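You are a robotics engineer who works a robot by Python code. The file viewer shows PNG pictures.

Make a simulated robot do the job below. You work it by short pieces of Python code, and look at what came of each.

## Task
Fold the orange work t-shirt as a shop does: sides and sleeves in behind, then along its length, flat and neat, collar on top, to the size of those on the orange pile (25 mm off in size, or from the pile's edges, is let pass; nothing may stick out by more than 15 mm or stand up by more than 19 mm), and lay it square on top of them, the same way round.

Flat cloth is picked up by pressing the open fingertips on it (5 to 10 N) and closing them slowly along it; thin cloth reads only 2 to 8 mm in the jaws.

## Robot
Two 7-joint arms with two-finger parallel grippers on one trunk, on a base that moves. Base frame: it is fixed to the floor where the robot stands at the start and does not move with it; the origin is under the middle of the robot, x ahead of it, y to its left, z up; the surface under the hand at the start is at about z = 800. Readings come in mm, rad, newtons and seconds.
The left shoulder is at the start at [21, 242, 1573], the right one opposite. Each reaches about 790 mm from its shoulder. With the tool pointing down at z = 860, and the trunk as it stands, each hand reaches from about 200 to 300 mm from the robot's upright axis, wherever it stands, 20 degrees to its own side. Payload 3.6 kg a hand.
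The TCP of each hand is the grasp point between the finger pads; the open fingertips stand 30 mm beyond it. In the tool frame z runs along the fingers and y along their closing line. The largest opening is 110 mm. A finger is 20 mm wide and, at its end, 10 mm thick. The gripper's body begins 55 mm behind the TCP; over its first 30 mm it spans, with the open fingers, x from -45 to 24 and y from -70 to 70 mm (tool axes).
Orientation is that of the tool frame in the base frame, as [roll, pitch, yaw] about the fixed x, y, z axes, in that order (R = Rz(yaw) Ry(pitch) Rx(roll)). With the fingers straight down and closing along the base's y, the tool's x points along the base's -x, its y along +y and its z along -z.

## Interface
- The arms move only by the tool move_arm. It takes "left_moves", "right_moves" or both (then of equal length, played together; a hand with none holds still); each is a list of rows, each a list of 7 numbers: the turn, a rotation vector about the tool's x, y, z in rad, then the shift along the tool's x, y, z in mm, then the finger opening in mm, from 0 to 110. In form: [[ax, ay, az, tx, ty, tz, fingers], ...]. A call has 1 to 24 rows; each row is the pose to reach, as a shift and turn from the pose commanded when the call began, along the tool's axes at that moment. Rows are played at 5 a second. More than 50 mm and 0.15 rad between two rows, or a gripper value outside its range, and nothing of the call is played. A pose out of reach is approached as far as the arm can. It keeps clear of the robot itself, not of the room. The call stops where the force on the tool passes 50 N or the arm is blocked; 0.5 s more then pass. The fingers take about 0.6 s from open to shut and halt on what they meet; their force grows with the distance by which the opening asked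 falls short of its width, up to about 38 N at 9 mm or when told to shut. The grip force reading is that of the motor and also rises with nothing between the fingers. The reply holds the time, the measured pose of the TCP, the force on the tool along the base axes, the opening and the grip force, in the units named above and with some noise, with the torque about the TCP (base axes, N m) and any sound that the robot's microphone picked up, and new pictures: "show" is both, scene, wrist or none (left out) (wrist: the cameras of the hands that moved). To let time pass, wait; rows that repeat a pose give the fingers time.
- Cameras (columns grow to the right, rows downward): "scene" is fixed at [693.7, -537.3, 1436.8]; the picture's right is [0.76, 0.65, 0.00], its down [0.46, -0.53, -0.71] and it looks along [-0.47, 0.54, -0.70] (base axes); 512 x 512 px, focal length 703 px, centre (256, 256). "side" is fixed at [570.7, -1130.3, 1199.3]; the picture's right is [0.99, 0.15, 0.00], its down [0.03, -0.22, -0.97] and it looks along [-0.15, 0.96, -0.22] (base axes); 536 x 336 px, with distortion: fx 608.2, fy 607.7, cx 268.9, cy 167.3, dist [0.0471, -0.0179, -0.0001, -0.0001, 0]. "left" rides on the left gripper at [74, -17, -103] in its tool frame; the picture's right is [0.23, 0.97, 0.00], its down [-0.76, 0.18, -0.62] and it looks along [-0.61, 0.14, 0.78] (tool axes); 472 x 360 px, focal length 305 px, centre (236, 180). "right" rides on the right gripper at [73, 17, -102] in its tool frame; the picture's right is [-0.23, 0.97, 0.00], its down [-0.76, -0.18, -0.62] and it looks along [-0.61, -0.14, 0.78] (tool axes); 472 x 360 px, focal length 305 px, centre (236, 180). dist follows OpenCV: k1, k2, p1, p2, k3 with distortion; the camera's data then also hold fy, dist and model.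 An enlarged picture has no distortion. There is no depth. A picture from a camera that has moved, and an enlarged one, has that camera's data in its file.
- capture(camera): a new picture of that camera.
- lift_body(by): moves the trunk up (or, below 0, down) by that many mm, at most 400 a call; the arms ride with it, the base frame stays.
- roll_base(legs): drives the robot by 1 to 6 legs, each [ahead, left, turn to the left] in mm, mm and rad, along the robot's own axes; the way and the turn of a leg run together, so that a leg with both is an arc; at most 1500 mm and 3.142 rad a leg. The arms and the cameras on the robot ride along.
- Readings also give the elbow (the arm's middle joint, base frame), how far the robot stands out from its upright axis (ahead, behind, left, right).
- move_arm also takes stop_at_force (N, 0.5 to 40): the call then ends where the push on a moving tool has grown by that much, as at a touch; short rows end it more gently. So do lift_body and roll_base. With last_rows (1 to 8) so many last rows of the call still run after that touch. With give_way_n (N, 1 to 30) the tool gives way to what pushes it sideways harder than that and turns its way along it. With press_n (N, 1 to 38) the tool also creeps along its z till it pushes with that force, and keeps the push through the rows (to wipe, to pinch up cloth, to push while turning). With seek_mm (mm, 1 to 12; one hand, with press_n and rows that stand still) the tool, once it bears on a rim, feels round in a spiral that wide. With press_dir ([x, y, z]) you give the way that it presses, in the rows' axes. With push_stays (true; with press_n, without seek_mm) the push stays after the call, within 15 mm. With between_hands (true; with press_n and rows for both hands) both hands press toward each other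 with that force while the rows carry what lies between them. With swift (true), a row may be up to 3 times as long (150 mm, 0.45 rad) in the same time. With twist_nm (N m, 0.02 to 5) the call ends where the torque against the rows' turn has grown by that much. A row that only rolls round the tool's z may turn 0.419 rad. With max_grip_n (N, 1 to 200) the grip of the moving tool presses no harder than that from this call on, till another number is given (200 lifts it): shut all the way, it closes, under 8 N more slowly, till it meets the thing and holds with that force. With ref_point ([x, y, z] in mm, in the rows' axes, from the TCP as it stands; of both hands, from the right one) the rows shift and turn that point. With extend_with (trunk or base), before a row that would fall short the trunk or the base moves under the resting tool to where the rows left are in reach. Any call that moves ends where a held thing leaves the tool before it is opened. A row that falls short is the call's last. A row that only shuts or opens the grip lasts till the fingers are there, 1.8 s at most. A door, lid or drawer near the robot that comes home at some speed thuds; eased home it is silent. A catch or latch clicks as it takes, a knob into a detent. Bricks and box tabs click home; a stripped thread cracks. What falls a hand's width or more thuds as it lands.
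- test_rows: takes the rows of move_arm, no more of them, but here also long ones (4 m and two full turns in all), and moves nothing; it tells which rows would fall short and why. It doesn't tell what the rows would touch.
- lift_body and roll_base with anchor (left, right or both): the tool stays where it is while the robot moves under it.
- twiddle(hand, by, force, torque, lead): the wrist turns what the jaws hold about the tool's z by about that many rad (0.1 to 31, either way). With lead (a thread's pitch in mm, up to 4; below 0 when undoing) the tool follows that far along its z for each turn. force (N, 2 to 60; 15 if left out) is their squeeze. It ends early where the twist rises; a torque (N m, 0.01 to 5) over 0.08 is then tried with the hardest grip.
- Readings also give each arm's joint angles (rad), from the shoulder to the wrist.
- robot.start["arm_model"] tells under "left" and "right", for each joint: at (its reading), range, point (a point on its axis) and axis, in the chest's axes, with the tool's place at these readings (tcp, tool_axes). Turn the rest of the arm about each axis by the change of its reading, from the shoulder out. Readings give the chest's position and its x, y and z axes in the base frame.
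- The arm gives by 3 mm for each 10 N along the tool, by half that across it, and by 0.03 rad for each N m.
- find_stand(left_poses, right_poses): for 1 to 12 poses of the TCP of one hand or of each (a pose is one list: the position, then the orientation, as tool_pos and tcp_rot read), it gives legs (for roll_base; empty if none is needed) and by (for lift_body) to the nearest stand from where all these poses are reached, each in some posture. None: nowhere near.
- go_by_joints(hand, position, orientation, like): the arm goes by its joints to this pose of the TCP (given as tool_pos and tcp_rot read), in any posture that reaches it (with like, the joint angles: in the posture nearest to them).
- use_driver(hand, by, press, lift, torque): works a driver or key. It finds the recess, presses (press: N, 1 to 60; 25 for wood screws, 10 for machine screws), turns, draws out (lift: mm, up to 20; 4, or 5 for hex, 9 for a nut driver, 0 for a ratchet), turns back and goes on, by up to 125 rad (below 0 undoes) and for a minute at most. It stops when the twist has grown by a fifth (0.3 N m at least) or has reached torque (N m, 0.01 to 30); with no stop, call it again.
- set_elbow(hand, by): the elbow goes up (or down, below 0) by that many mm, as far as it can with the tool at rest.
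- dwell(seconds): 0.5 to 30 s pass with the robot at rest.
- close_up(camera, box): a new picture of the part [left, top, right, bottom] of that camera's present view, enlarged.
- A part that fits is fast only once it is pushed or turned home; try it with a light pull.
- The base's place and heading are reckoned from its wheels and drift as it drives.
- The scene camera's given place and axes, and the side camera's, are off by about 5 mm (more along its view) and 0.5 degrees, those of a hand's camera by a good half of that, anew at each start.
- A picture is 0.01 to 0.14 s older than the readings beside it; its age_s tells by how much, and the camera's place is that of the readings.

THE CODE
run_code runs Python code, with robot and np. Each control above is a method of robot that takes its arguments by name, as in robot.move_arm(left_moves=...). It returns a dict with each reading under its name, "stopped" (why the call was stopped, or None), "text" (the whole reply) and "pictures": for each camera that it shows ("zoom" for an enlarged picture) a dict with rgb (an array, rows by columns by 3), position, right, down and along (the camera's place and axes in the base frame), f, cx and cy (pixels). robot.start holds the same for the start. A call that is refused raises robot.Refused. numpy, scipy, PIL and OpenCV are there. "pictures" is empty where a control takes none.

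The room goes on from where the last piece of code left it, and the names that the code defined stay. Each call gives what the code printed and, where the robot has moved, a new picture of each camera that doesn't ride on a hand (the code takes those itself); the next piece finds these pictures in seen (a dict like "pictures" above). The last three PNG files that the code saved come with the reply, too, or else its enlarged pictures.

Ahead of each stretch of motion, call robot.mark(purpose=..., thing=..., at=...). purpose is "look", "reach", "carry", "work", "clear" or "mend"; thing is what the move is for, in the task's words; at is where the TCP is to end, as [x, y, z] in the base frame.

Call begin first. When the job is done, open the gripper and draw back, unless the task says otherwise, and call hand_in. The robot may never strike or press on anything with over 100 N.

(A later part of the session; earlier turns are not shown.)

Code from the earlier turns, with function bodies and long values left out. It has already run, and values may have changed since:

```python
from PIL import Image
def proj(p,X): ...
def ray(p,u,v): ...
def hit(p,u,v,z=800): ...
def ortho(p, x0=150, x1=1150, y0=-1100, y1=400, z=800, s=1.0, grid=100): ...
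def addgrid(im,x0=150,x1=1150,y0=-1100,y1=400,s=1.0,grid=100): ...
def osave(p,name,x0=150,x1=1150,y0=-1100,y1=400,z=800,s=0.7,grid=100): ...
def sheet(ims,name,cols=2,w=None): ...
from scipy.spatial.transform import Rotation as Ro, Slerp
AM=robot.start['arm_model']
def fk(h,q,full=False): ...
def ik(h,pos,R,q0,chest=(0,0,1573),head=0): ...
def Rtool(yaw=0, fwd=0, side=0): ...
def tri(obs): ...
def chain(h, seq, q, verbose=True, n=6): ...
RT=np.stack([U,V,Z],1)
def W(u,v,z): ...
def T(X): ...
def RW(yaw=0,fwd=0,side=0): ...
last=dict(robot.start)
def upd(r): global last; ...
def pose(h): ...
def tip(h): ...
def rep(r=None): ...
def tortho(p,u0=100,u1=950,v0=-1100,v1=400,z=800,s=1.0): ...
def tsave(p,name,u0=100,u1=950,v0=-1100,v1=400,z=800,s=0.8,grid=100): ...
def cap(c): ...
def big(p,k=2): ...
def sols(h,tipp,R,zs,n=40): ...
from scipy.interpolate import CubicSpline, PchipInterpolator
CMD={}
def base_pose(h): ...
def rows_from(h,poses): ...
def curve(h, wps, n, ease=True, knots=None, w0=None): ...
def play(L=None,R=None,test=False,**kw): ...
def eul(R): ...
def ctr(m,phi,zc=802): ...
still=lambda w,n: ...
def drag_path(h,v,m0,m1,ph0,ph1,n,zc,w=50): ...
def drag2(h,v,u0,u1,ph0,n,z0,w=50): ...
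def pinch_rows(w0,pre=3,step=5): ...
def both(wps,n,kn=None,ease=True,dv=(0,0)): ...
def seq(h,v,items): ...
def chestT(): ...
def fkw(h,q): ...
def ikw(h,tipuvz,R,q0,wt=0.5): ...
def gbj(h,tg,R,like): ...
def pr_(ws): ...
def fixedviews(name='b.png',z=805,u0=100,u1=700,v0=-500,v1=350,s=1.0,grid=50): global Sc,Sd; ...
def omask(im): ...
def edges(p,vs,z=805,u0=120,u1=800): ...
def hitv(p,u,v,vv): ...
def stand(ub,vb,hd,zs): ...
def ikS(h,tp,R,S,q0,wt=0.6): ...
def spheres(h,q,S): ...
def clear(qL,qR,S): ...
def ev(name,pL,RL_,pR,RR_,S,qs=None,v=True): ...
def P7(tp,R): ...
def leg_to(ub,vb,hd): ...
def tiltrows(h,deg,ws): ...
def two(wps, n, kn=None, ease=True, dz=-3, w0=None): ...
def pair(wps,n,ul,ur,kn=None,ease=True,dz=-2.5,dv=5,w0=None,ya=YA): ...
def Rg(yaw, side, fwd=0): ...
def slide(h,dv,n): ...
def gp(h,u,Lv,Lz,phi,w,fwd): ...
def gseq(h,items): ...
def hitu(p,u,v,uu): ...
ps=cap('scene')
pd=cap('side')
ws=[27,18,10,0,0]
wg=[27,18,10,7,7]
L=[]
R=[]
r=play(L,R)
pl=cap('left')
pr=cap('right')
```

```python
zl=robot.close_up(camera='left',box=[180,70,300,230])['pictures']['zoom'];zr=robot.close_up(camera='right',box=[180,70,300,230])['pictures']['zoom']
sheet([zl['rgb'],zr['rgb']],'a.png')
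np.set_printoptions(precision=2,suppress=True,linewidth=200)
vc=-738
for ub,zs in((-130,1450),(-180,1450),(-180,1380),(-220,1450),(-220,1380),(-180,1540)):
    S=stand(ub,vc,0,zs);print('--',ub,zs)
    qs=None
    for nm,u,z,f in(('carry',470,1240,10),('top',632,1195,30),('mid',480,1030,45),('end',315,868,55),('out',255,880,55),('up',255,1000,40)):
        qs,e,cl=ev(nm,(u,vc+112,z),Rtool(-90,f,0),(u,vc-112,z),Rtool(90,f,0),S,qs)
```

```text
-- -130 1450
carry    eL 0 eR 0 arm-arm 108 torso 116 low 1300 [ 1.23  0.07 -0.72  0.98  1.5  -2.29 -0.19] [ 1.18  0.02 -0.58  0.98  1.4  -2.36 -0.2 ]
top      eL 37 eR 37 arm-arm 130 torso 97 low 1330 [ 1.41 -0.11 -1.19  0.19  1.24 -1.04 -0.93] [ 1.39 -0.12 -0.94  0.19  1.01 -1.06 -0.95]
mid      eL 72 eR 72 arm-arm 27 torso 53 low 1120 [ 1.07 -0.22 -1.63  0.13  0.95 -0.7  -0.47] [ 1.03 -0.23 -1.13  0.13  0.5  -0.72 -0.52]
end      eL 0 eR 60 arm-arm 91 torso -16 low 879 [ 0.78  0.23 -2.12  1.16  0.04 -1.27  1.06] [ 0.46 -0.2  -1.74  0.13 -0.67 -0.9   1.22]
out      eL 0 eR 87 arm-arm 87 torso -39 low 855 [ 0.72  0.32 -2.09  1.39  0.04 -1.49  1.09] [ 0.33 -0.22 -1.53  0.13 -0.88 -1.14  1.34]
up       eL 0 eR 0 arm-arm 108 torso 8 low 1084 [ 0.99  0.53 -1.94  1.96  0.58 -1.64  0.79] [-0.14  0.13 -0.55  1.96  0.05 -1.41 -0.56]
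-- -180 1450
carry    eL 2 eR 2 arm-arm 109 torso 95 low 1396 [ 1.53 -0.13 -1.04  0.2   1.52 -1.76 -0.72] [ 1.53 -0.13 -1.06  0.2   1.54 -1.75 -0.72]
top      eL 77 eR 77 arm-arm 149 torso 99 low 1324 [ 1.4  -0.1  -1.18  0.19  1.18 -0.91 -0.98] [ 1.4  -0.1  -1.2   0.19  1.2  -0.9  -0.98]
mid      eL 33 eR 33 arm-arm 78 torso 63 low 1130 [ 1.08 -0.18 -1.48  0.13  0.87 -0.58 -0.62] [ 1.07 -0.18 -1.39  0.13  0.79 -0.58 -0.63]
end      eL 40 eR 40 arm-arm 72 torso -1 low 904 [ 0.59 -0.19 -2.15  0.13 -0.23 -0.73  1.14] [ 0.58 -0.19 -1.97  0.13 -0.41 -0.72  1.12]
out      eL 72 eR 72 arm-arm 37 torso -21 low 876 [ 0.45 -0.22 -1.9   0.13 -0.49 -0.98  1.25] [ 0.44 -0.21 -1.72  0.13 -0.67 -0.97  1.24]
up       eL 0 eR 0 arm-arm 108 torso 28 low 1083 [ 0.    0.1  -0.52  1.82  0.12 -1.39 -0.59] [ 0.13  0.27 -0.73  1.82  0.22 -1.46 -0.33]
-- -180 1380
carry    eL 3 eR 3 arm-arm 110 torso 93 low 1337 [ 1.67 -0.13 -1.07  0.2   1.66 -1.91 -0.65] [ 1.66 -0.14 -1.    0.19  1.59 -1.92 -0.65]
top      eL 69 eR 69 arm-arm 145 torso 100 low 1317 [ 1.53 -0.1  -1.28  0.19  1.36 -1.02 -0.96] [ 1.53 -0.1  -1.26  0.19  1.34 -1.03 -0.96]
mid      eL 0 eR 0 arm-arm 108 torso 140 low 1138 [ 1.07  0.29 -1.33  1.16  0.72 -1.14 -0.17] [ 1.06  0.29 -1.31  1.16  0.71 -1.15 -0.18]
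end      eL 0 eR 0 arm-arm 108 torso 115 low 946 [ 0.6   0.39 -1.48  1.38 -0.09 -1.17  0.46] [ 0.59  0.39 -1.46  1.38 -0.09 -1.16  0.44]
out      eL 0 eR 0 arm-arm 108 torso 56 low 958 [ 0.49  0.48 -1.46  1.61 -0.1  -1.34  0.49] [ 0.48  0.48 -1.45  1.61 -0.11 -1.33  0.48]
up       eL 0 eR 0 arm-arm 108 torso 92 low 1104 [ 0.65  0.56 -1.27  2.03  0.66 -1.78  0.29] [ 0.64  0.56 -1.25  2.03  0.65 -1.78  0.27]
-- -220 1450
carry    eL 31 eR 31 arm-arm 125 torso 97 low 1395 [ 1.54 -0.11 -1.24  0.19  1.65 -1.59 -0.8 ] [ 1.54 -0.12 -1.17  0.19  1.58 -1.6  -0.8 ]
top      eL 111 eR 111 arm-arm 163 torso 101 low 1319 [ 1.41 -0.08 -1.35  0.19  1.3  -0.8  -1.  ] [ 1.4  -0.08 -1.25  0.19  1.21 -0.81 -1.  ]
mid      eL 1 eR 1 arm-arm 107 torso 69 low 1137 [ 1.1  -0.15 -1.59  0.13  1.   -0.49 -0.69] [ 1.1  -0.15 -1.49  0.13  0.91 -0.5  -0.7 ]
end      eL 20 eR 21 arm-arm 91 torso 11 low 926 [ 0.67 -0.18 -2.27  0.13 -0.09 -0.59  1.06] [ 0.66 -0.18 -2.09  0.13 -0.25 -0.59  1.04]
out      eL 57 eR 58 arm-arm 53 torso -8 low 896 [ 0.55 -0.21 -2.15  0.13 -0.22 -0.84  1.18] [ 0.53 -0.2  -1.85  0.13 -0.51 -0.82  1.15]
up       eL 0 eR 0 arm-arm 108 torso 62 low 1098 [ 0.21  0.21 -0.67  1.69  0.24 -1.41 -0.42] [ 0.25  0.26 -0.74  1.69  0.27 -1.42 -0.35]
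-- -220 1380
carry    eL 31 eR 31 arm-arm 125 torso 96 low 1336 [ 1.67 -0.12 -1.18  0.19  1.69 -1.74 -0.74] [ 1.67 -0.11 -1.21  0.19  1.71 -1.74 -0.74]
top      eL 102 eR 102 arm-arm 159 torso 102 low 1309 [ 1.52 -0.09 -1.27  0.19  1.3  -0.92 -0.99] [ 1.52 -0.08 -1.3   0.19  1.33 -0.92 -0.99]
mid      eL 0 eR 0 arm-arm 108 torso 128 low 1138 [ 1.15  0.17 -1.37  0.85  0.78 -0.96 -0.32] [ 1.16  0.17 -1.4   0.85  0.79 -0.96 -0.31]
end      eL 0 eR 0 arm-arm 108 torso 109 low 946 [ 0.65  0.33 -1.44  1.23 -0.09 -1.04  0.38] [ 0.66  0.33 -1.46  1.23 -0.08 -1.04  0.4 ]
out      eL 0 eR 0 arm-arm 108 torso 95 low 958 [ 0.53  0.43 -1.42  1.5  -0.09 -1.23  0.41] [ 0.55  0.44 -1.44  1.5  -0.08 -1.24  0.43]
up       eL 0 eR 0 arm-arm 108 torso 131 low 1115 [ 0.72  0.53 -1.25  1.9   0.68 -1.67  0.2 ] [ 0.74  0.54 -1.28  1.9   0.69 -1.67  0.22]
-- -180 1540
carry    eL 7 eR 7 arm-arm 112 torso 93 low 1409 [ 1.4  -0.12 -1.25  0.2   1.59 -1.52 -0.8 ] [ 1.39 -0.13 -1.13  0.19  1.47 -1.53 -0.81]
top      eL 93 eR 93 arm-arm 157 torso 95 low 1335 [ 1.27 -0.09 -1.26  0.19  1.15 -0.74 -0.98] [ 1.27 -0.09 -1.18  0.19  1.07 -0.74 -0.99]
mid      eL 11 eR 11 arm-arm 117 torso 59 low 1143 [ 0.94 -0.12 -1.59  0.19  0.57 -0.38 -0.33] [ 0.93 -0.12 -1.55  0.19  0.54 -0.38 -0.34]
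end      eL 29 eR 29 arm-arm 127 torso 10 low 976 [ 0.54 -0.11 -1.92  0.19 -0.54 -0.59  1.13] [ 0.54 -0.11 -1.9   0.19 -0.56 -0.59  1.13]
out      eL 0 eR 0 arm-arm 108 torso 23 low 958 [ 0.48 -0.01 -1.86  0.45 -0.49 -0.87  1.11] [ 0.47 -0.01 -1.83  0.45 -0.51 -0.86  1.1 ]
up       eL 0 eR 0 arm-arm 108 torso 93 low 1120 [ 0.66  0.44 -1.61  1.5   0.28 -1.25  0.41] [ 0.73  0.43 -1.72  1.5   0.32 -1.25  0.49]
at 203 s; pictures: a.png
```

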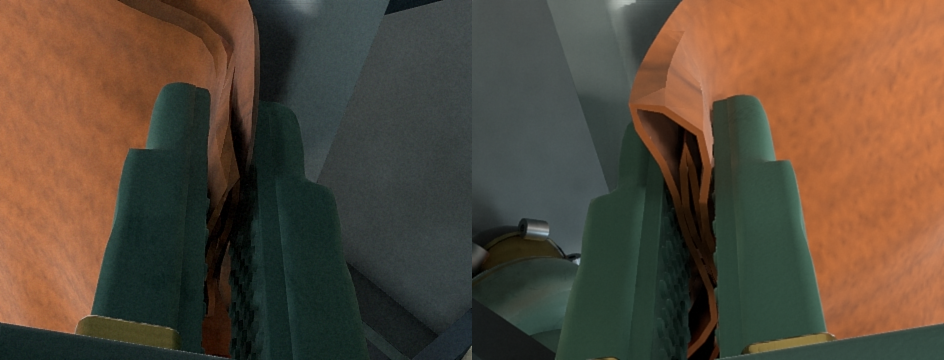

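```python
q0=np.array([0.9,0.35,-1.3,1.3,0.5,-1.2,0.1])
for ub,zs in((-130,1400),(-150,1400),(-150,1340),(-170,1400),(-130,1450)):
    S=stand(ub,vc,0,zs);print('--',ub,zs)
    for nm,u,z,f in(('carry',420,1240,30),('top',632,1195,45),('top',632,1195,55),('top',640,1230,55),('mid',480,1030,55),('end',315,868,55),('out',255,880,55),('up',255,1000,40)):
        qs,e,cl=ev(nm+str(f),(u,vc+112,z),Rtool(-90,f,0),(u,vc-112,z),Rtool(90,f,0),S,(q0,q0))
```

```text
-- -130 1400
carry30  eL 0 eR 0 arm-arm 108 torso 169 low 1266 [ 1.25  0.41 -1.04  1.7   1.57 -2.15  0.19] [ 1.25  0.41 -1.04  1.7   1.57 -2.15  0.19]
top45    eL 0 eR 0 arm-arm 108 torso 96 low 1302 [ 1.43 -0.13 -0.99  0.22  0.91 -0.95 -0.88] [ 1.42 -0.12 -0.99  0.23  0.91 -0.96 -0.88]
top55    eL 0 eR 0 arm-arm 108 torso 127 low 1273 [ 1.31  0.1  -1.22  0.72  0.76 -0.96 -0.49] [ 1.31  0.1  -1.22  0.72  0.76 -0.96 -0.49]
top55    eL 0 eR 0 arm-arm 108 torso 125 low 1293 [ 1.37  0.07 -1.17  0.66  0.81 -0.99 -0.56] [ 1.37  0.07 -1.17  0.66  0.81 -0.99 -0.56]
mid55    eL 0 eR 0 arm-arm 108 torso 141 low 1108 [ 0.89  0.39 -1.34  1.41  0.34 -1.19  0.11] [ 0.89  0.39 -1.34  1.41  0.34 -1.19  0.11]
end55    eL 0 eR 0 arm-arm 108 torso 67 low 946 [ 0.51  0.41 -1.52  1.43 -0.16 -1.23  0.55] [ 0.51  0.41 -1.52  1.43 -0.16 -1.23  0.55]
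out55    eL 0 eR 0 arm-arm 108 torso 10 low 958 [ 0.41  0.49 -1.53  1.63 -0.18 -1.4   0.6 ] [ 0.41  0.49 -1.53  1.63 -0.18 -1.4   0.6 ]
up40     eL 0 eR 0 arm-arm 108 torso 46 low 1114 [ 0.54  0.59 -1.32  2.11  0.56 -1.82  0.37] [ 0.54  0.59 -1.32  2.11  0.56 -1.82  0.37]
-- -150 1400
carry30  eL 0 eR 0 arm-arm 108 torso 169 low 1278 [ 1.3   0.4  -1.08  1.6   1.54 -2.06  0.1 ] [ 1.31  0.4  -1.1   1.6   1.55 -2.04  0.1 ]
top45    eL 17 eR 17 arm-arm 119 torso 96 low 1298 [ 1.43 -0.13 -1.03  0.19  0.93 -0.88 -0.92] [ 1.43 -0.13 -1.03  0.19  0.93 -0.87 -0.92]
top55    eL 0 eR 0 arm-arm 108 torso 102 low 1273 [ 1.37 -0.08 -1.15  0.32  0.79 -0.76 -0.74] [ 1.37 -0.07 -1.15  0.33  0.79 -0.76 -0.74]
top55    eL 3 eR 3 arm-arm 110 torso 95 low 1307 [ 1.46 -0.13 -1.22  0.2   0.95 -0.74 -0.84] [ 1.46 -0.13 -1.21  0.2   0.94 -0.74 -0.84]
mid55    eL 0 eR 0 arm-arm 108 torso 138 low 1108 [ 0.92  0.36 -1.35  1.31  0.35 -1.12  0.07] [ 0.92  0.36 -1.35  1.31  0.35 -1.12  0.07]
end55    eL 0 eR 0 arm-arm 108 torso 86 low 946 [ 0.54  0.39 -1.51  1.37 -0.15 -1.18  0.53] [ 0.54  0.39 -1.51  1.37 -0.15 -1.18  0.53]
out55    eL 0 eR 0 arm-arm 108 torso 28 low 958 [ 0.44  0.47 -1.52  1.59 -0.16 -1.36  0.57] [ 0.44  0.47 -1.52  1.59 -0.16 -1.36  0.57]
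up40     eL 0 eR 0 arm-arm 108 torso 65 low 1120 [ 0.6   0.58 -1.33  2.06  0.58 -1.77  0.34] [ 0.6   0.58 -1.33  2.06  0.58 -1.77  0.34]
-- -150 1340
carry30  eL 0 eR 0 arm-arm 108 torso 172 low 1250 [ 1.44  0.39 -1.04  1.62  1.74 -2.23  0.22] [ 1.45  0.39 -1.05  1.62  1.74 -2.22  0.21]
top45    eL 4 eR 4 arm-arm 110 torso 95 low 1286 [ 1.56 -0.15 -0.76  0.2   0.78 -1.05 -0.93] [ 1.56 -0.15 -0.76  0.2   0.78 -1.05 -0.93]
top55    eL 0 eR 0 arm-arm 108 torso 128 low 1242 [ 1.43  0.08 -1.14  0.7   0.84 -1.06 -0.56] [ 1.43  0.08 -1.14  0.7   0.84 -1.06 -0.56]
top55    eL 0 eR 0 arm-arm 108 torso 121 low 1266 [ 1.51  0.03 -1.09  0.58  0.88 -1.06 -0.65] [ 1.5   0.03 -1.09  0.59  0.88 -1.06 -0.65]
mid55    eL 0 eR 0 arm-arm 108 torso 154 low 1108 [ 0.99  0.42 -1.28  1.53  0.5  -1.32  0.05] [ 0.99  0.43 -1.28  1.53  0.5  -1.32  0.05]
end55    eL 0 eR 0 arm-arm 108 torso 85 low 946 [ 0.56  0.49 -1.43  1.67 -0.01 -1.36  0.42] [ 0.56  0.49 -1.43  1.67 -0.02 -1.36  0.42]
out55    eL 0 eR 0 arm-arm 108 torso 27 low 958 [ 0.45  0.55 -1.44  1.86 -0.05 -1.53  0.47] [ 0.45  0.55 -1.44  1.86 -0.05 -1.53  0.47]
up40     eL 0 eR 0 arm-arm 108 torso 58 low 1063 [ 0.65  0.58 -1.23  2.24  0.78 -2.04  0.41] [ 0.65  0.58 -1.23  2.24  0.78 -2.04  0.41]
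-- -170 1400
carry30  eL 0 eR 0 arm-arm 108 torso 165 low 1280 [ 1.31  0.36 -1.08  1.5   1.5  -2.    0.02] [ 1.31  0.36 -1.08  1.5   1.5  -2.    0.01]
top45    eL 34 eR 34 arm-arm 129 torso 97 low 1294 [ 1.42 -0.12 -0.99  0.19  0.88 -0.82 -0.94] [ 1.42 -0.12 -0.99  0.19  0.88 -0.82 -0.94]
top55    eL 17 eR 16 arm-arm 119 torso 95 low 1270 [ 1.4  -0.12 -1.25  0.19  0.89 -0.64 -0.83] [ 1.4  -0.12 -1.25  0.19  0.9  -0.64 -0.83]
top55    eL 20 eR 20 arm-arm 122 torso 96 low 1303 [ 1.45 -0.12 -1.2   0.19  0.92 -0.69 -0.86] [ 1.45 -0.12 -1.21  0.19  0.92 -0.68 -0.86]
mid55    eL 0 eR 0 arm-arm 108 torso 135 low 1108 [ 0.96  0.31 -1.36  1.2   0.36 -1.04  0.03] [ 0.96  0.31 -1.36  1.2   0.36 -1.04  0.03]
end55    eL 0 eR 0 arm-arm 108 torso 105 low 946 [ 0.57  0.37 -1.51  1.3  -0.14 -1.13  0.51] [ 0.57  0.37 -1.51  1.3  -0.14 -1.13  0.51]
out55    eL 0 eR 0 arm-arm 108 torso 47 low 958 [ 0.48  0.45 -1.51  1.54 -0.15 -1.31  0.55] [ 0.48  0.45 -1.51  1.54 -0.15 -1.31  0.55]
up40     eL 0 eR 0 arm-arm 108 torso 84 low 1120 [ 0.64  0.57 -1.33  2.    0.6  -1.72  0.31] [ 0.64  0.57 -1.33  2.    0.6  -1.72  0.31]
-- -130 1450
carry30  eL 0 eR 0 arm-arm 108 torso 166 low 1289 [ 1.16  0.43 -1.08  1.7   1.43 -2.03  0.12] [ 1.16  0.43 -1.08  1.7   1.43 -2.03  0.12]
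top45    eL 6 eR 5 arm-arm 112 torso 93 low 1302 [ 1.34 -0.14 -0.85  0.19  0.7  -0.84 -0.91] [ 1.33 -0.15 -0.81  0.2   0.67 -0.84 -0.92]
top55    eL 0 eR 0 arm-arm 108 torso 116 low 1273 [ 1.26  0.05 -1.27  0.59  0.69 -0.81 -0.49] [ 1.26  0.05 -1.27  0.59  0.69 -0.81 -0.49]
top55    eL 0 eR 0 arm-arm 108 torso 117 low 1308 [ 1.31  0.04 -1.22  0.57  0.75 -0.85 -0.56] [ 1.31  0.04 -1.22  0.57  0.75 -0.85 -0.55]
mid55    eL 0 eR 0 arm-arm 108 torso 128 low 1108 [ 0.84  0.34 -1.39  1.25  0.21 -1.05  0.16] [ 0.84  0.34 -1.39  1.25  0.21 -1.05  0.16]
end55    eL 0 eR 0 arm-arm 108 torso 77 low 946 [ 0.51  0.31 -1.6   1.16 -0.28 -1.11  0.69] [ 0.51  0.31 -1.6   1.16 -0.28 -1.11  0.69]
out55    eL 0 eR 0 arm-arm 108 torso 28 low 958 [ 0.41  0.4  -1.6   1.39 -0.28 -1.29  0.71] [ 0.41  0.4  -1.6   1.39 -0.28 -1.29  0.71]
up40     eL 0 eR 0 arm-arm 108 torso 46 low 1120 [ 0.51  0.57 -1.38  1.96  0.41 -1.64  0.35] [ 0.51  0.57 -1.38  1.96  0.41 -1.64  0.35]
at 203 s; pictures: none, as the robot has not moved
```

```python
ps=cap('scene');pd=cap('side')
tsave(ps,'a.png',150,550,-50,400,810,2,50)
def pp(h,cu,cv,z,psi,lam,half=112):
    Rz=Ro.from_euler('z',psi,degrees=True).as_matrix()
    s=-1 if h=='left' else 1
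    p=np.array([cu,cv,z])+Rz@np.array([s*half,0,0])
    R=Rz@Rtool(0 if h=='left' else 180,4 if h=='left' else 10,lam)
    return p,R
qs=(np.array(last['left_joint angles']),np.array([1.05,0.1,-1.27,0.7,1.31,-2.3,-1.0]))
for nm,zs,a in(('0',1260,(334,309,816,0,-44)),('1',1260,(338,270,900,0,-38)),('2',1260,(345,215,990,0,-28)),('2b',1400,(345,215,1130,0,-28)),
               ('3',1400,(370,260,1180,-10,-15)),('4',1400,(400,350,1200,-30,0)),('5',1400,(420,440,1205,-50,18)),('6',1400,(425,490,1210,-64,30))):
    S=stand(-77.6,245.5,26,zs)
    pL,RL_=pp('left',*a);pR,RR_=pp('right',*a)
    qs,e,cl=ev(nm,pL,RL_,pR,RR_,S,qs)
print(AM['left']['range'])
```

```text
0        eL 0 eR 0 arm-arm 69 torso 60 low 924 [ 0.57  0.33 -1.14  1.66  1.55 -1.29  0.87] [ 1.07 -0.21 -1.32  0.37  1.28 -2.21 -1.3 ]
1        eL 0 eR 0 arm-arm 85 torso 43 low 964 [ 0.74  0.24 -1.22  1.87  1.51 -1.51  1.35] [ 1.35  0.26 -1.71  1.23  2.07 -2.47 -0.76]
2        eL 0 eR 0 arm-arm 85 torso 17 low 1038 [ 1.08 -0.01 -1.34  1.89  1.67 -1.75  1.84] [ 1.55  0.6  -1.66  1.69  2.22 -2.46 -0.7 ]
2b       eL 0 eR 0 arm-arm 85 torso 35 low 1188 [ 1.02  0.   -1.32  1.79  1.7  -1.71  1.73] [ 1.44  0.54 -1.63  1.53  2.16 -2.44 -0.82]
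3        eL 0 eR 0 arm-arm 85 torso 82 low 1265 [ 1.29  0.01 -1.31  1.69  2.03 -1.94  1.63] [ 1.5   0.57 -1.5   1.46  2.18 -2.34 -0.81]
4        eL 0 eR 0 arm-arm 85 torso 137 low 1295 [ 1.38  0.15 -1.28  1.6   2.14 -2.21  1.2 ] [ 1.51  0.52 -1.42  1.37  2.06 -2.14 -0.6 ]
5        eL 0 eR 0 arm-arm 85 torso 158 low 1275 [ 1.3   0.32 -1.17  1.64  1.8  -2.22  0.6 ] [ 1.48  0.48 -1.4   1.5   1.76 -1.93 -0.17]
6        eL 0 eR 0 arm-arm 85 torso 169 low 1255 [ 1.21  0.46 -1.07  1.68  1.47 -1.94  0.05] [ 1.5   0.38 -1.48  1.59  1.6  -1.97  0.29]
[[-1.15192, 2.96706], [-0.40143, 2.56563], [-2.56563, 2.56563], [0.03491, 2.51327], [-2.86234, 2.86234], [-2.86234, 2.86234], [-3.00197, 3.00197]]
at 203 s; pictures: a.png
```

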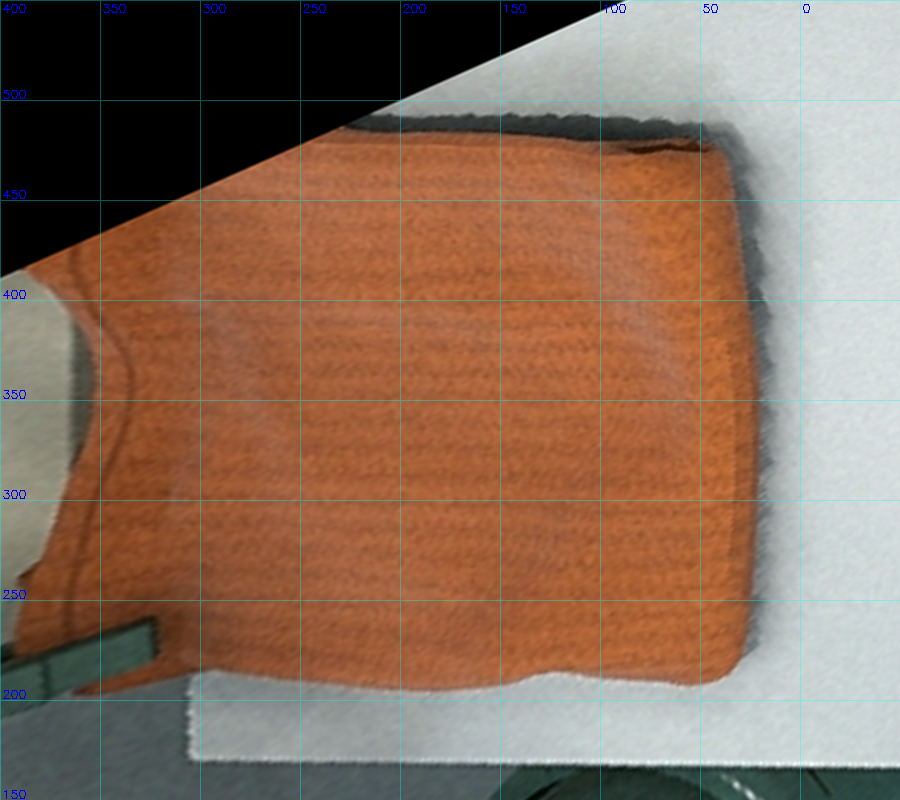

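```python
def pair(wps,n,w=0,ease=True,knots=None,start=None):
    # wps: list of (cu,cv,z,psi,lam,half)
    A=np.array([start]+wps,float)
    if knots is None:
        d=[max(np.linalg.norm(A[i+1,:3]-A[i,:3]),300*np.radians(np.hypot(*(A[i+1,3:5]-A[i,3:5]))),1e-3) for i in range(len(wps))]
        k=np.r_[0,np.cumsum(d)];k/=k[-1]
    else:k=np.r_[0,knots]
    s=np.linspace(0,1,n+1)[1:]
    if ease is True: s=0.4*s+0.6*(0.5-0.5*np.cos(np.pi*s))
    elif ease=='out': s=0.4*s+0.6*np.sin(np.pi/2*s)
    elif ease=='in': s=0.4*s+0.6*(1-np.cos(np.pi/2*s))
    P=PchipInterpolator(k,A)(np.clip(s,0,1))
    out=[]
    for h in('left','right'):
        o=[]
        for a in P:
            p,R=pp(h,*a);o.append((W(*p),RT@R,w))
        out.append(o)
    return out
CMD.clear()
cur=(334.2,309,813.8,0.5,-44,112)
nx=(352,255,915,0,-34,112.5)
L,R=pair([(335,303,835,0.3,-43,112.2),nx],9,start=cur)
robot.mark(purpose='carry',thing='folded orange t-shirt',at=[float(x) for x in L[-1][0]-30*L[-1][1][:,2]])
t=play(L,R,test=True)
if 'short' not in t['text']:
    r=play(L,R);rep(r);cur=nx
    pl=cap('left');pr=cap('right')
    sheet([big(pl,2),big(pr,2)],'a.png')
    zd=robot.close_up(camera='side',box=[170,110,350,240])['pictures']['zoom'];zs_=robot.close_up(camera='scene',box=[250,20,512,282])['pictures']['zoom']
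    sheet([zd['rgb'],zs_['rgb']],'b.png')
```

```text
every row is in reach
stopped: None clock 205.7
left tip(uvz) [239.5 254.5 912.8] z [ 0.06 -0.55 -0.83] y [ 0.    0.83 -0.55] F [0.6, 0.2, 0.0] w 6.7 gf 26.5 q [ 0.83  0.15 -1.26  1.83  1.52 -1.59  1.47]
right tip(uvz) [463.9 256.  914.2] z [ 0.18 -0.55 -0.82] y [ 0.01 -0.83  0.56] F [-0.4, -0.6, -0.4] w 7.3 gf 9.5 q [ 1.26  0.37 -1.49  1.35  2.04 -2.63 -0.7 ]
base [-87.6, 242.1, 0.498] [-77.6 245.5   0. ] chest [-59.3, 256.7, 1260.2]
  > left joints allow a turn about the tool's z of: [4.363, -1.571]
  > right joints allow a turn about the tool's z of: [4.189, -2.443]
at 206 s; pictures: scene, side, a.png, b.png
```

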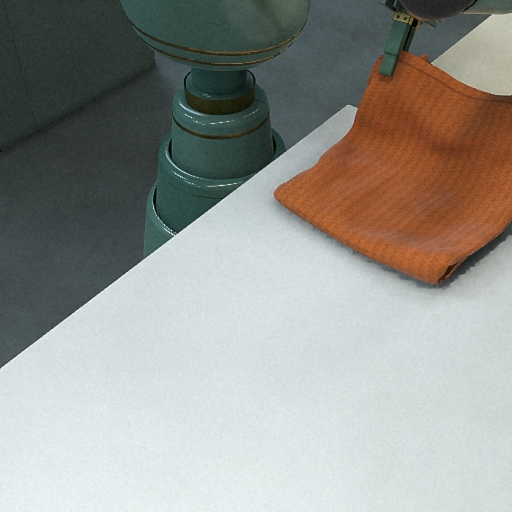

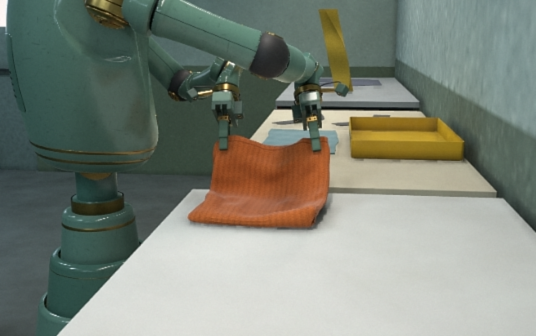

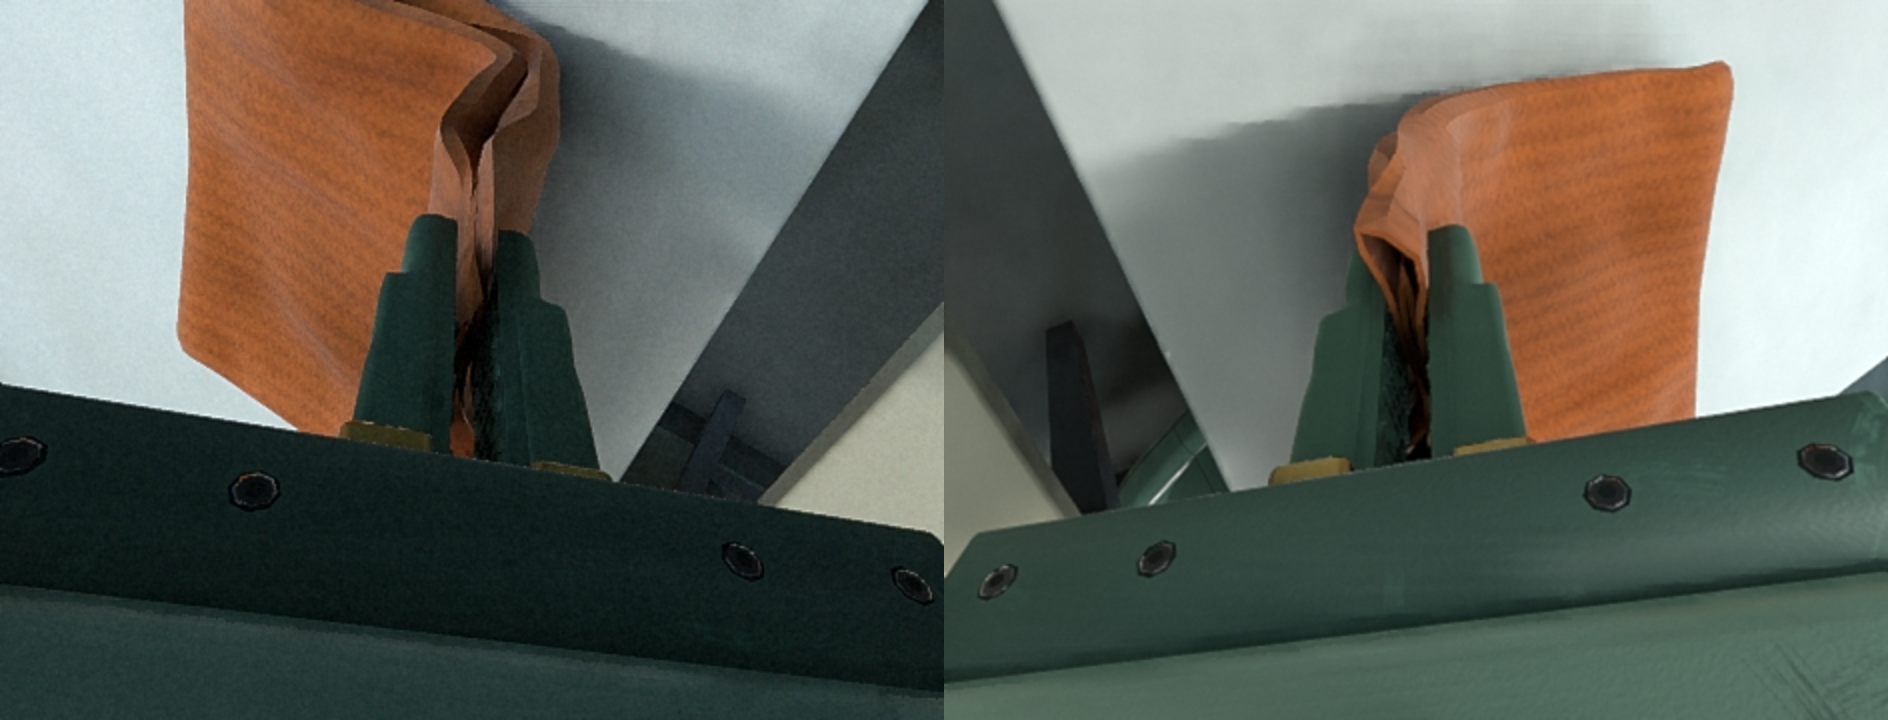

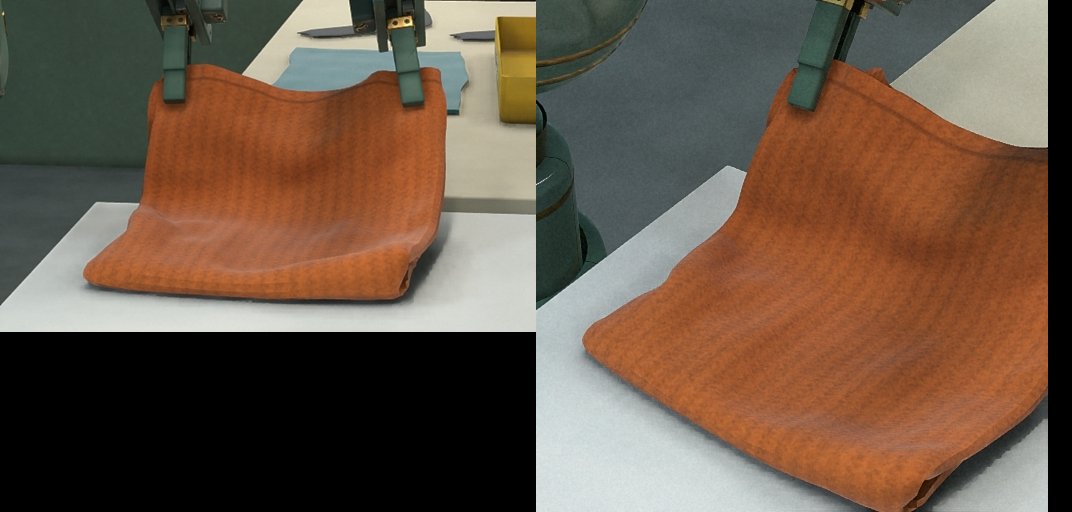

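```python
robot.mark(purpose='carry',thing='folded orange t-shirt',at=[float(x) for x in pose('left')[0]+[0,0,140]])
r=upd(robot.lift_body(by=140));CMD.clear();rep(r)
zd=robot.close_up(camera='side',box=[150,30,380,240])['pictures']['zoom']
pl=cap('left');pr=cap('right')
sheet([big(pl,2),big(pr,2)],'a.png');Image.fromarray(zd['rgb']).save('b.png')
```

```text
stopped: None clock 208.1
left tip(uvz) [ 240.1  254.6 1051.7] z [ 0.06 -0.55 -0.83] y [ 0.    0.84 -0.55] F [0.6, 0.2, -0.4] w 6.9 gf 26.2 q [ 1.02  0.18 -1.49  1.75  1.61 -1.3   1.39]
right tip(uvz) [ 464.9  256.  1052.7] z [ 0.18 -0.55 -0.82] y [ 0.01 -0.83  0.56] F [0.0, -0.7, -0.3] w 7.3 gf 9.2 q [ 1.34  0.31 -1.71  1.21  1.98 -2.31 -0.95]
base [-87.6, 242.1, 0.498] [-77.6 245.5   0. ] chest [-79.6, 245.6, 1399.8]
at 209 s; pictures: scene, side, a.png, b.png
```

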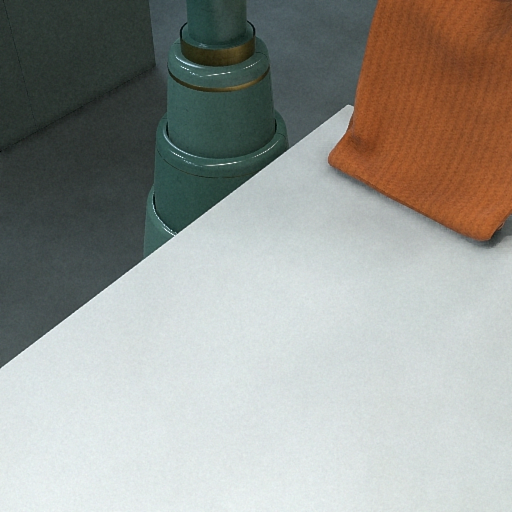

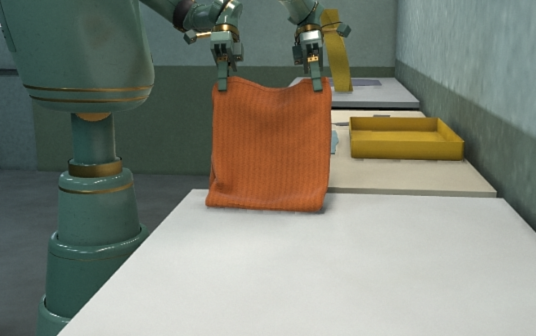

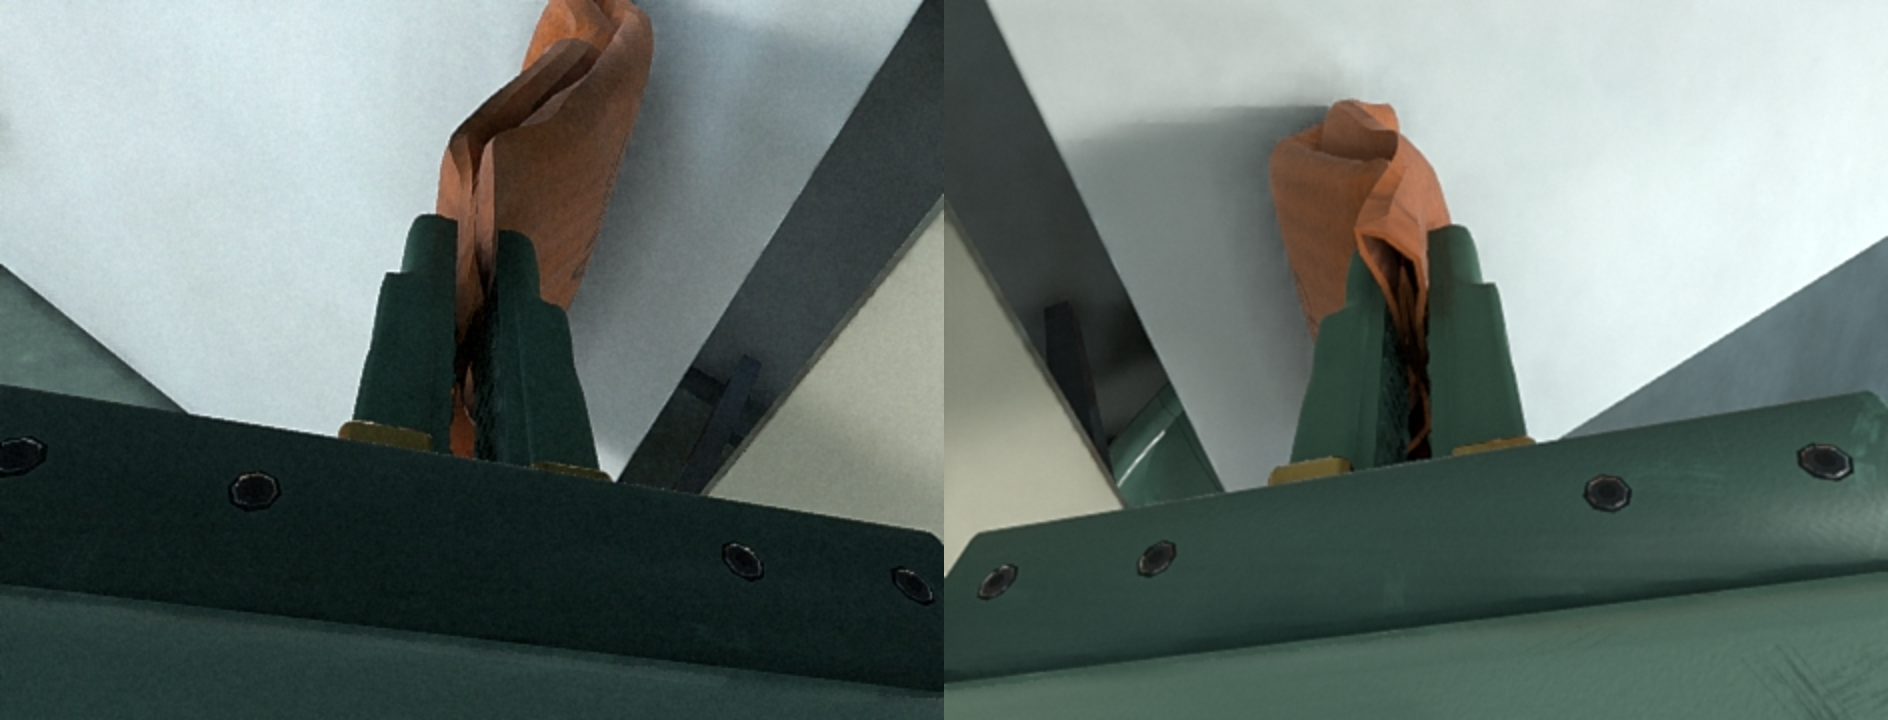

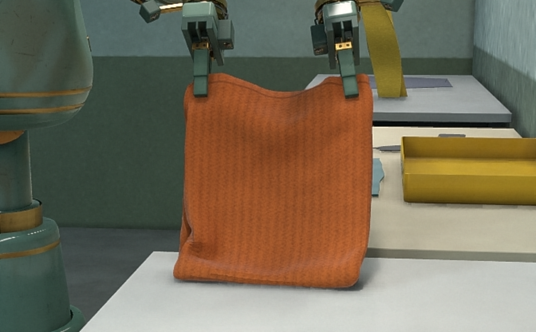

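```python
cur=(352.5,255.3,1053.5,0.2,-34,112.5)
nx=(378,268,1160,-4,-20,115)
L,R=pair([(357,255,1110,0,-28,114),nx],8,start=cur)
robot.mark(purpose='carry',thing='folded orange t-shirt',at=[float(x) for x in L[-1][0]-30*L[-1][1][:,2]])
t=play(L,R,test=True)
if 'short' not in t['text']:
    r=play(L,R);rep(r);cur=nx
    pl=cap('left');pr=cap('right')
    sheet([big(pl,2),big(pr,2)],'a.png')
    zd=robot.close_up(camera='side',box=[170,10,390,210])['pictures']['zoom'];zs_=robot.close_up(camera='scene',box=[300,0,512,212])['pictures']['zoom']
    sheet([big(zd,1.7),big(zs_,1.7)],'b.png')
```

```text
every row is in reach
stopped: None clock 210.9
left tip(uvz) [ 263.1  277.  1161.4] z [ 0.05 -0.35 -0.94] y [ 0.06  0.94 -0.34] F [0.7, 0.4, -0.8] w 6.7 gf 26.4 q [ 1.4   0.09 -1.48  1.75  1.95 -1.59  1.6 ]
right tip(uvz) [ 492.8  259.8 1162. ] z [ 0.16 -0.35 -0.92] y [-0.07 -0.94  0.34] F [-0.6, -0.5, -0.8] w 7.3 gf 9.5 q [ 1.54  0.48 -1.59  1.37  2.14 -2.31 -0.93]
base [-87.6, 242.1, 0.498] [-77.6 245.5   0. ] chest [-80.1, 245.9, 1399.9]
  > left joints allow a turn about the tool's z of: [5.061, -2.269]
  > right joints allow a turn about the tool's z of: [4.363, -2.269]
at 212 s; pictures: scene, side, a.png, b.png
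```

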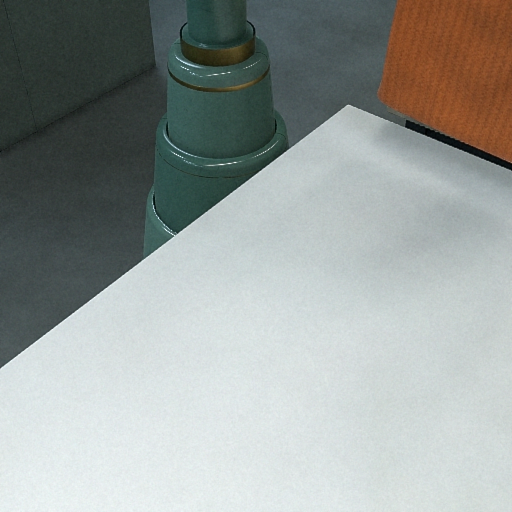

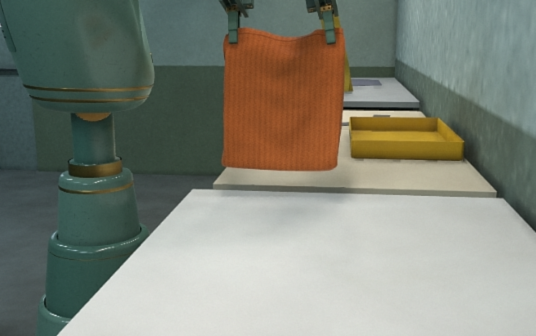

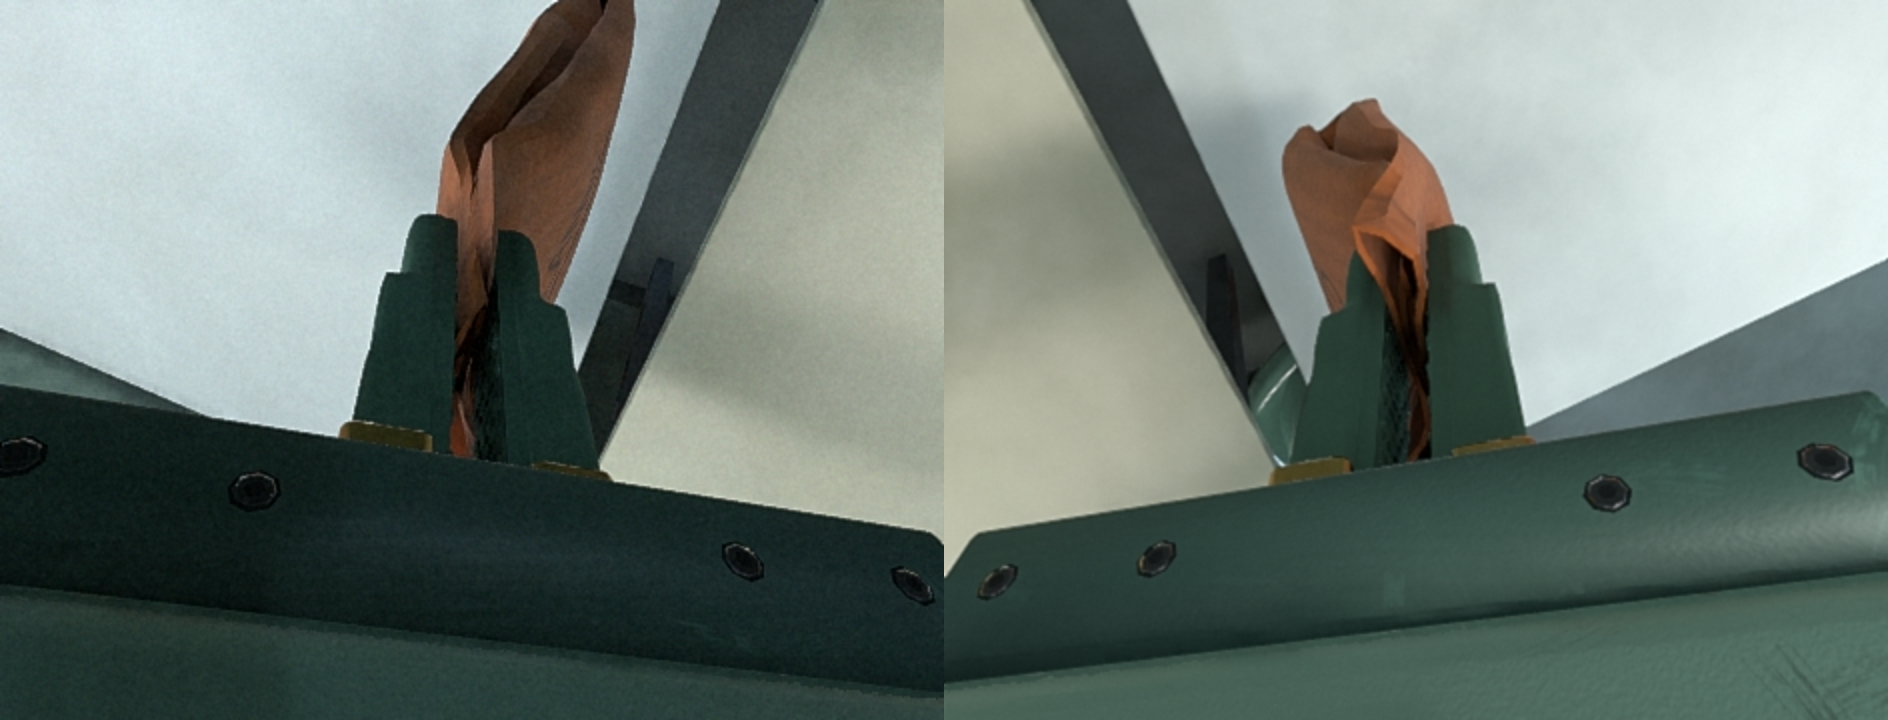

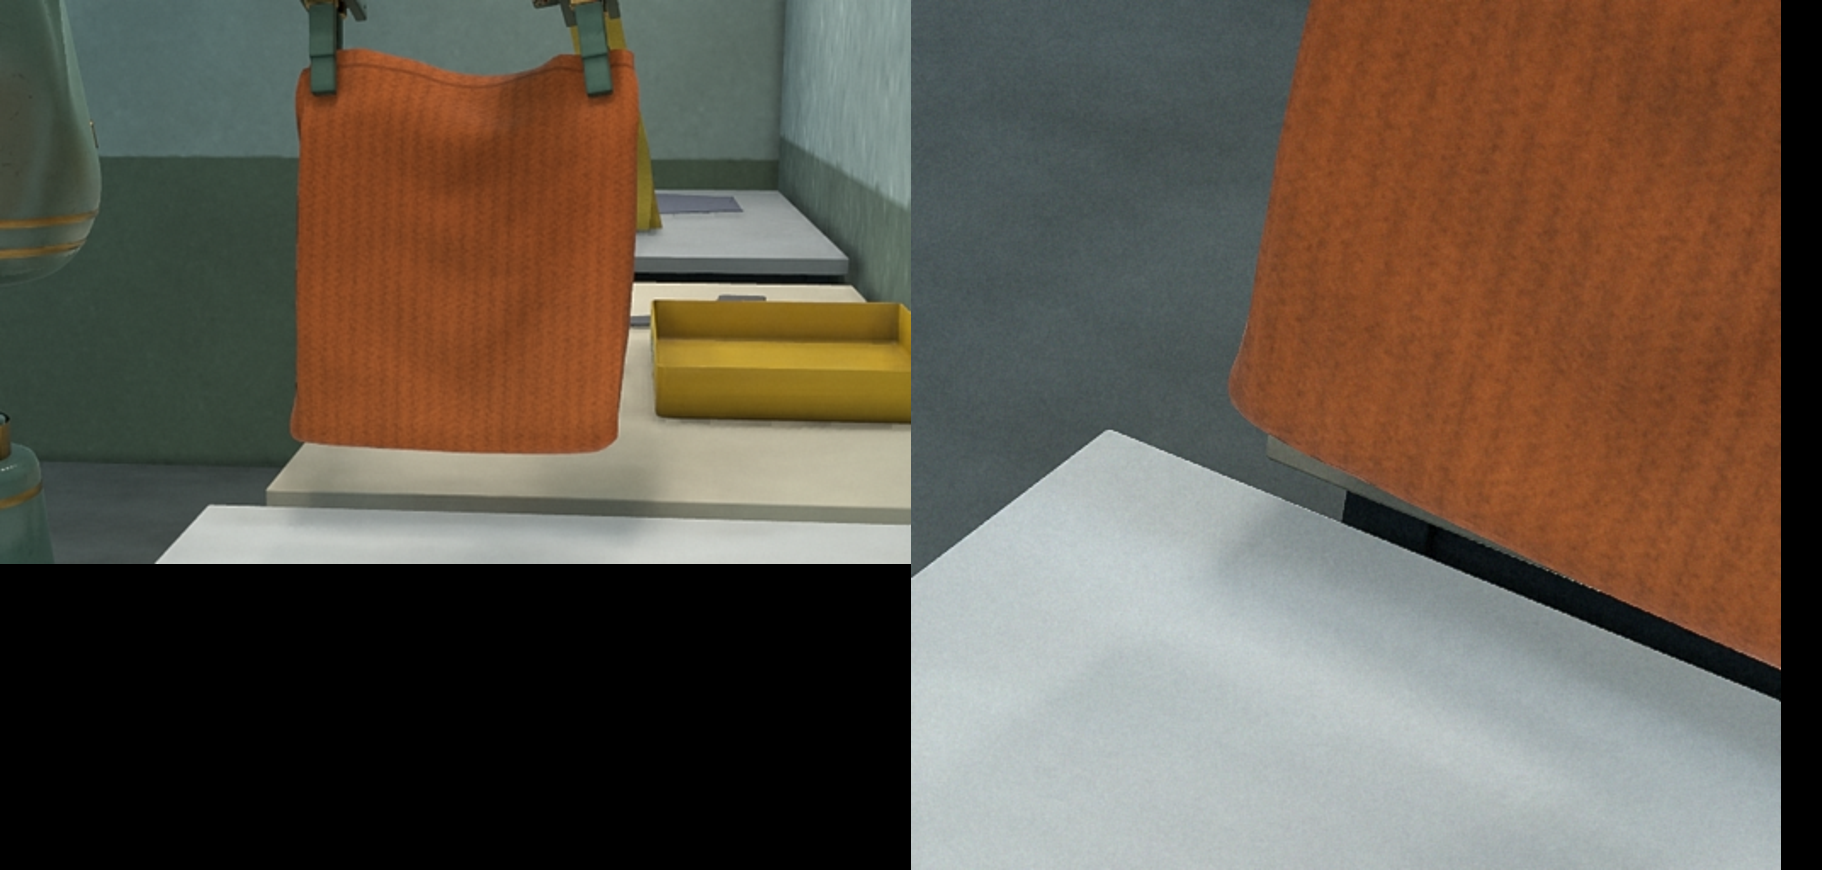

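```python
def hitplane(p,x,y,P0,n):
    d=ray(p,x,y);o=np.array(p['position']);return o+d*((P0-o)@n)/(d@n)
a=tip('left');b=tip('right');ax=(b-a);ax[2]=0;ax/=np.linalg.norm(ax);nn=np.cross([0,0,1],ax)
k=1.7
for nm,(x,y),off in(('tipL',(324,95),-10),('tipR',(600,95),-10),('topL',(302,68),0),('topR',(634,52),0),('hem mid',(490,76),20),('hemL',(350,50),5),('L150',(297,200),0),('L350',(297,350),0),('R150',(638,200),0),('R350',(626,350),0),
                 ('botL',(291,430),0),('botL2',(310,443),0),('botM',(460,451),0),('botR2',(595,452),0),('botR',(618,435),0)):
    X=hitplane(zd,x/k,y/k,a+off*nn,nn);print(nm,'s %.0f z %.0f'%((X-(a+b)/2)@ax,X[2]))
```

```text
tipL s -99 z 1164
tipR s 127 z 1165
topL s -120 z 1185
topR s 152 z 1198
hem mid s 34 z 1179
hemL s -80 z 1200
L150 s -126 z 1077
L350 s -128 z 949
R150 s 159 z 1082
R350 s 152 z 959
botL s -135 z 879
botL2 s -118 z 868
botM s 14 z 867
botR2 s 129 z 871
botR s 147 z 886
at 212 s; pictures: none, as the robot has not moved
```

```python
nx=(425,492.6,1205,-63.8,12,115)
L,R=pair([(408,345,1195,-27,-8,115),nx],18,start=cur)
robot.mark(purpose='carry',thing='folded orange t-shirt',at=[float(x) for x in L[-1][0]-30*L[-1][1][:,2]])
t=play(L,R,test=True)
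if 'short' not in t['text']:
    r=play(L,R);rep(r);cur=nx
    pl=cap('left');pr=cap('right')
    sheet([big(pl,2),big(pr,2)],'a.png')
    zd=robot.close_up(camera='side',box=[180,0,400,200])['pictures']['zoom']
    sheet([big(zd,1.7)],'b.png',cols=1)
```

```text
every row is in reach
stopped: None clock 216.4
left tip(uvz) [ 373.3  596.8 1205.3] z [ 0.22  0.03 -0.98] y [0.88 0.43 0.21] F [0.4, -0.2, -1.3] w 6.7 gf 25.5 q [ 1.41  0.4  -1.2   1.39  1.89 -2.02  0.  ]
right tip(uvz) [ 475.5  389.1 1205.8] z [ 0.26 -0.07 -0.96] y [-0.88 -0.43 -0.21] F [-0.2, 0.1, -0.6] w 7.1 gf 9.1 q [ 1.68  0.29 -1.64  1.3   2.02 -1.94  0.08]
base [-87.6, 242.1, 0.498] [-77.6 245.5   0. ] chest [-79.9, 245.4, 1398.3]
  > left joints allow a turn about the tool's z of: [3.142, -3.142]
  > right joints allow a turn about the tool's z of: [3.316, -3.316]
at 217 s; pictures: scene, side, a.png, b.png
```

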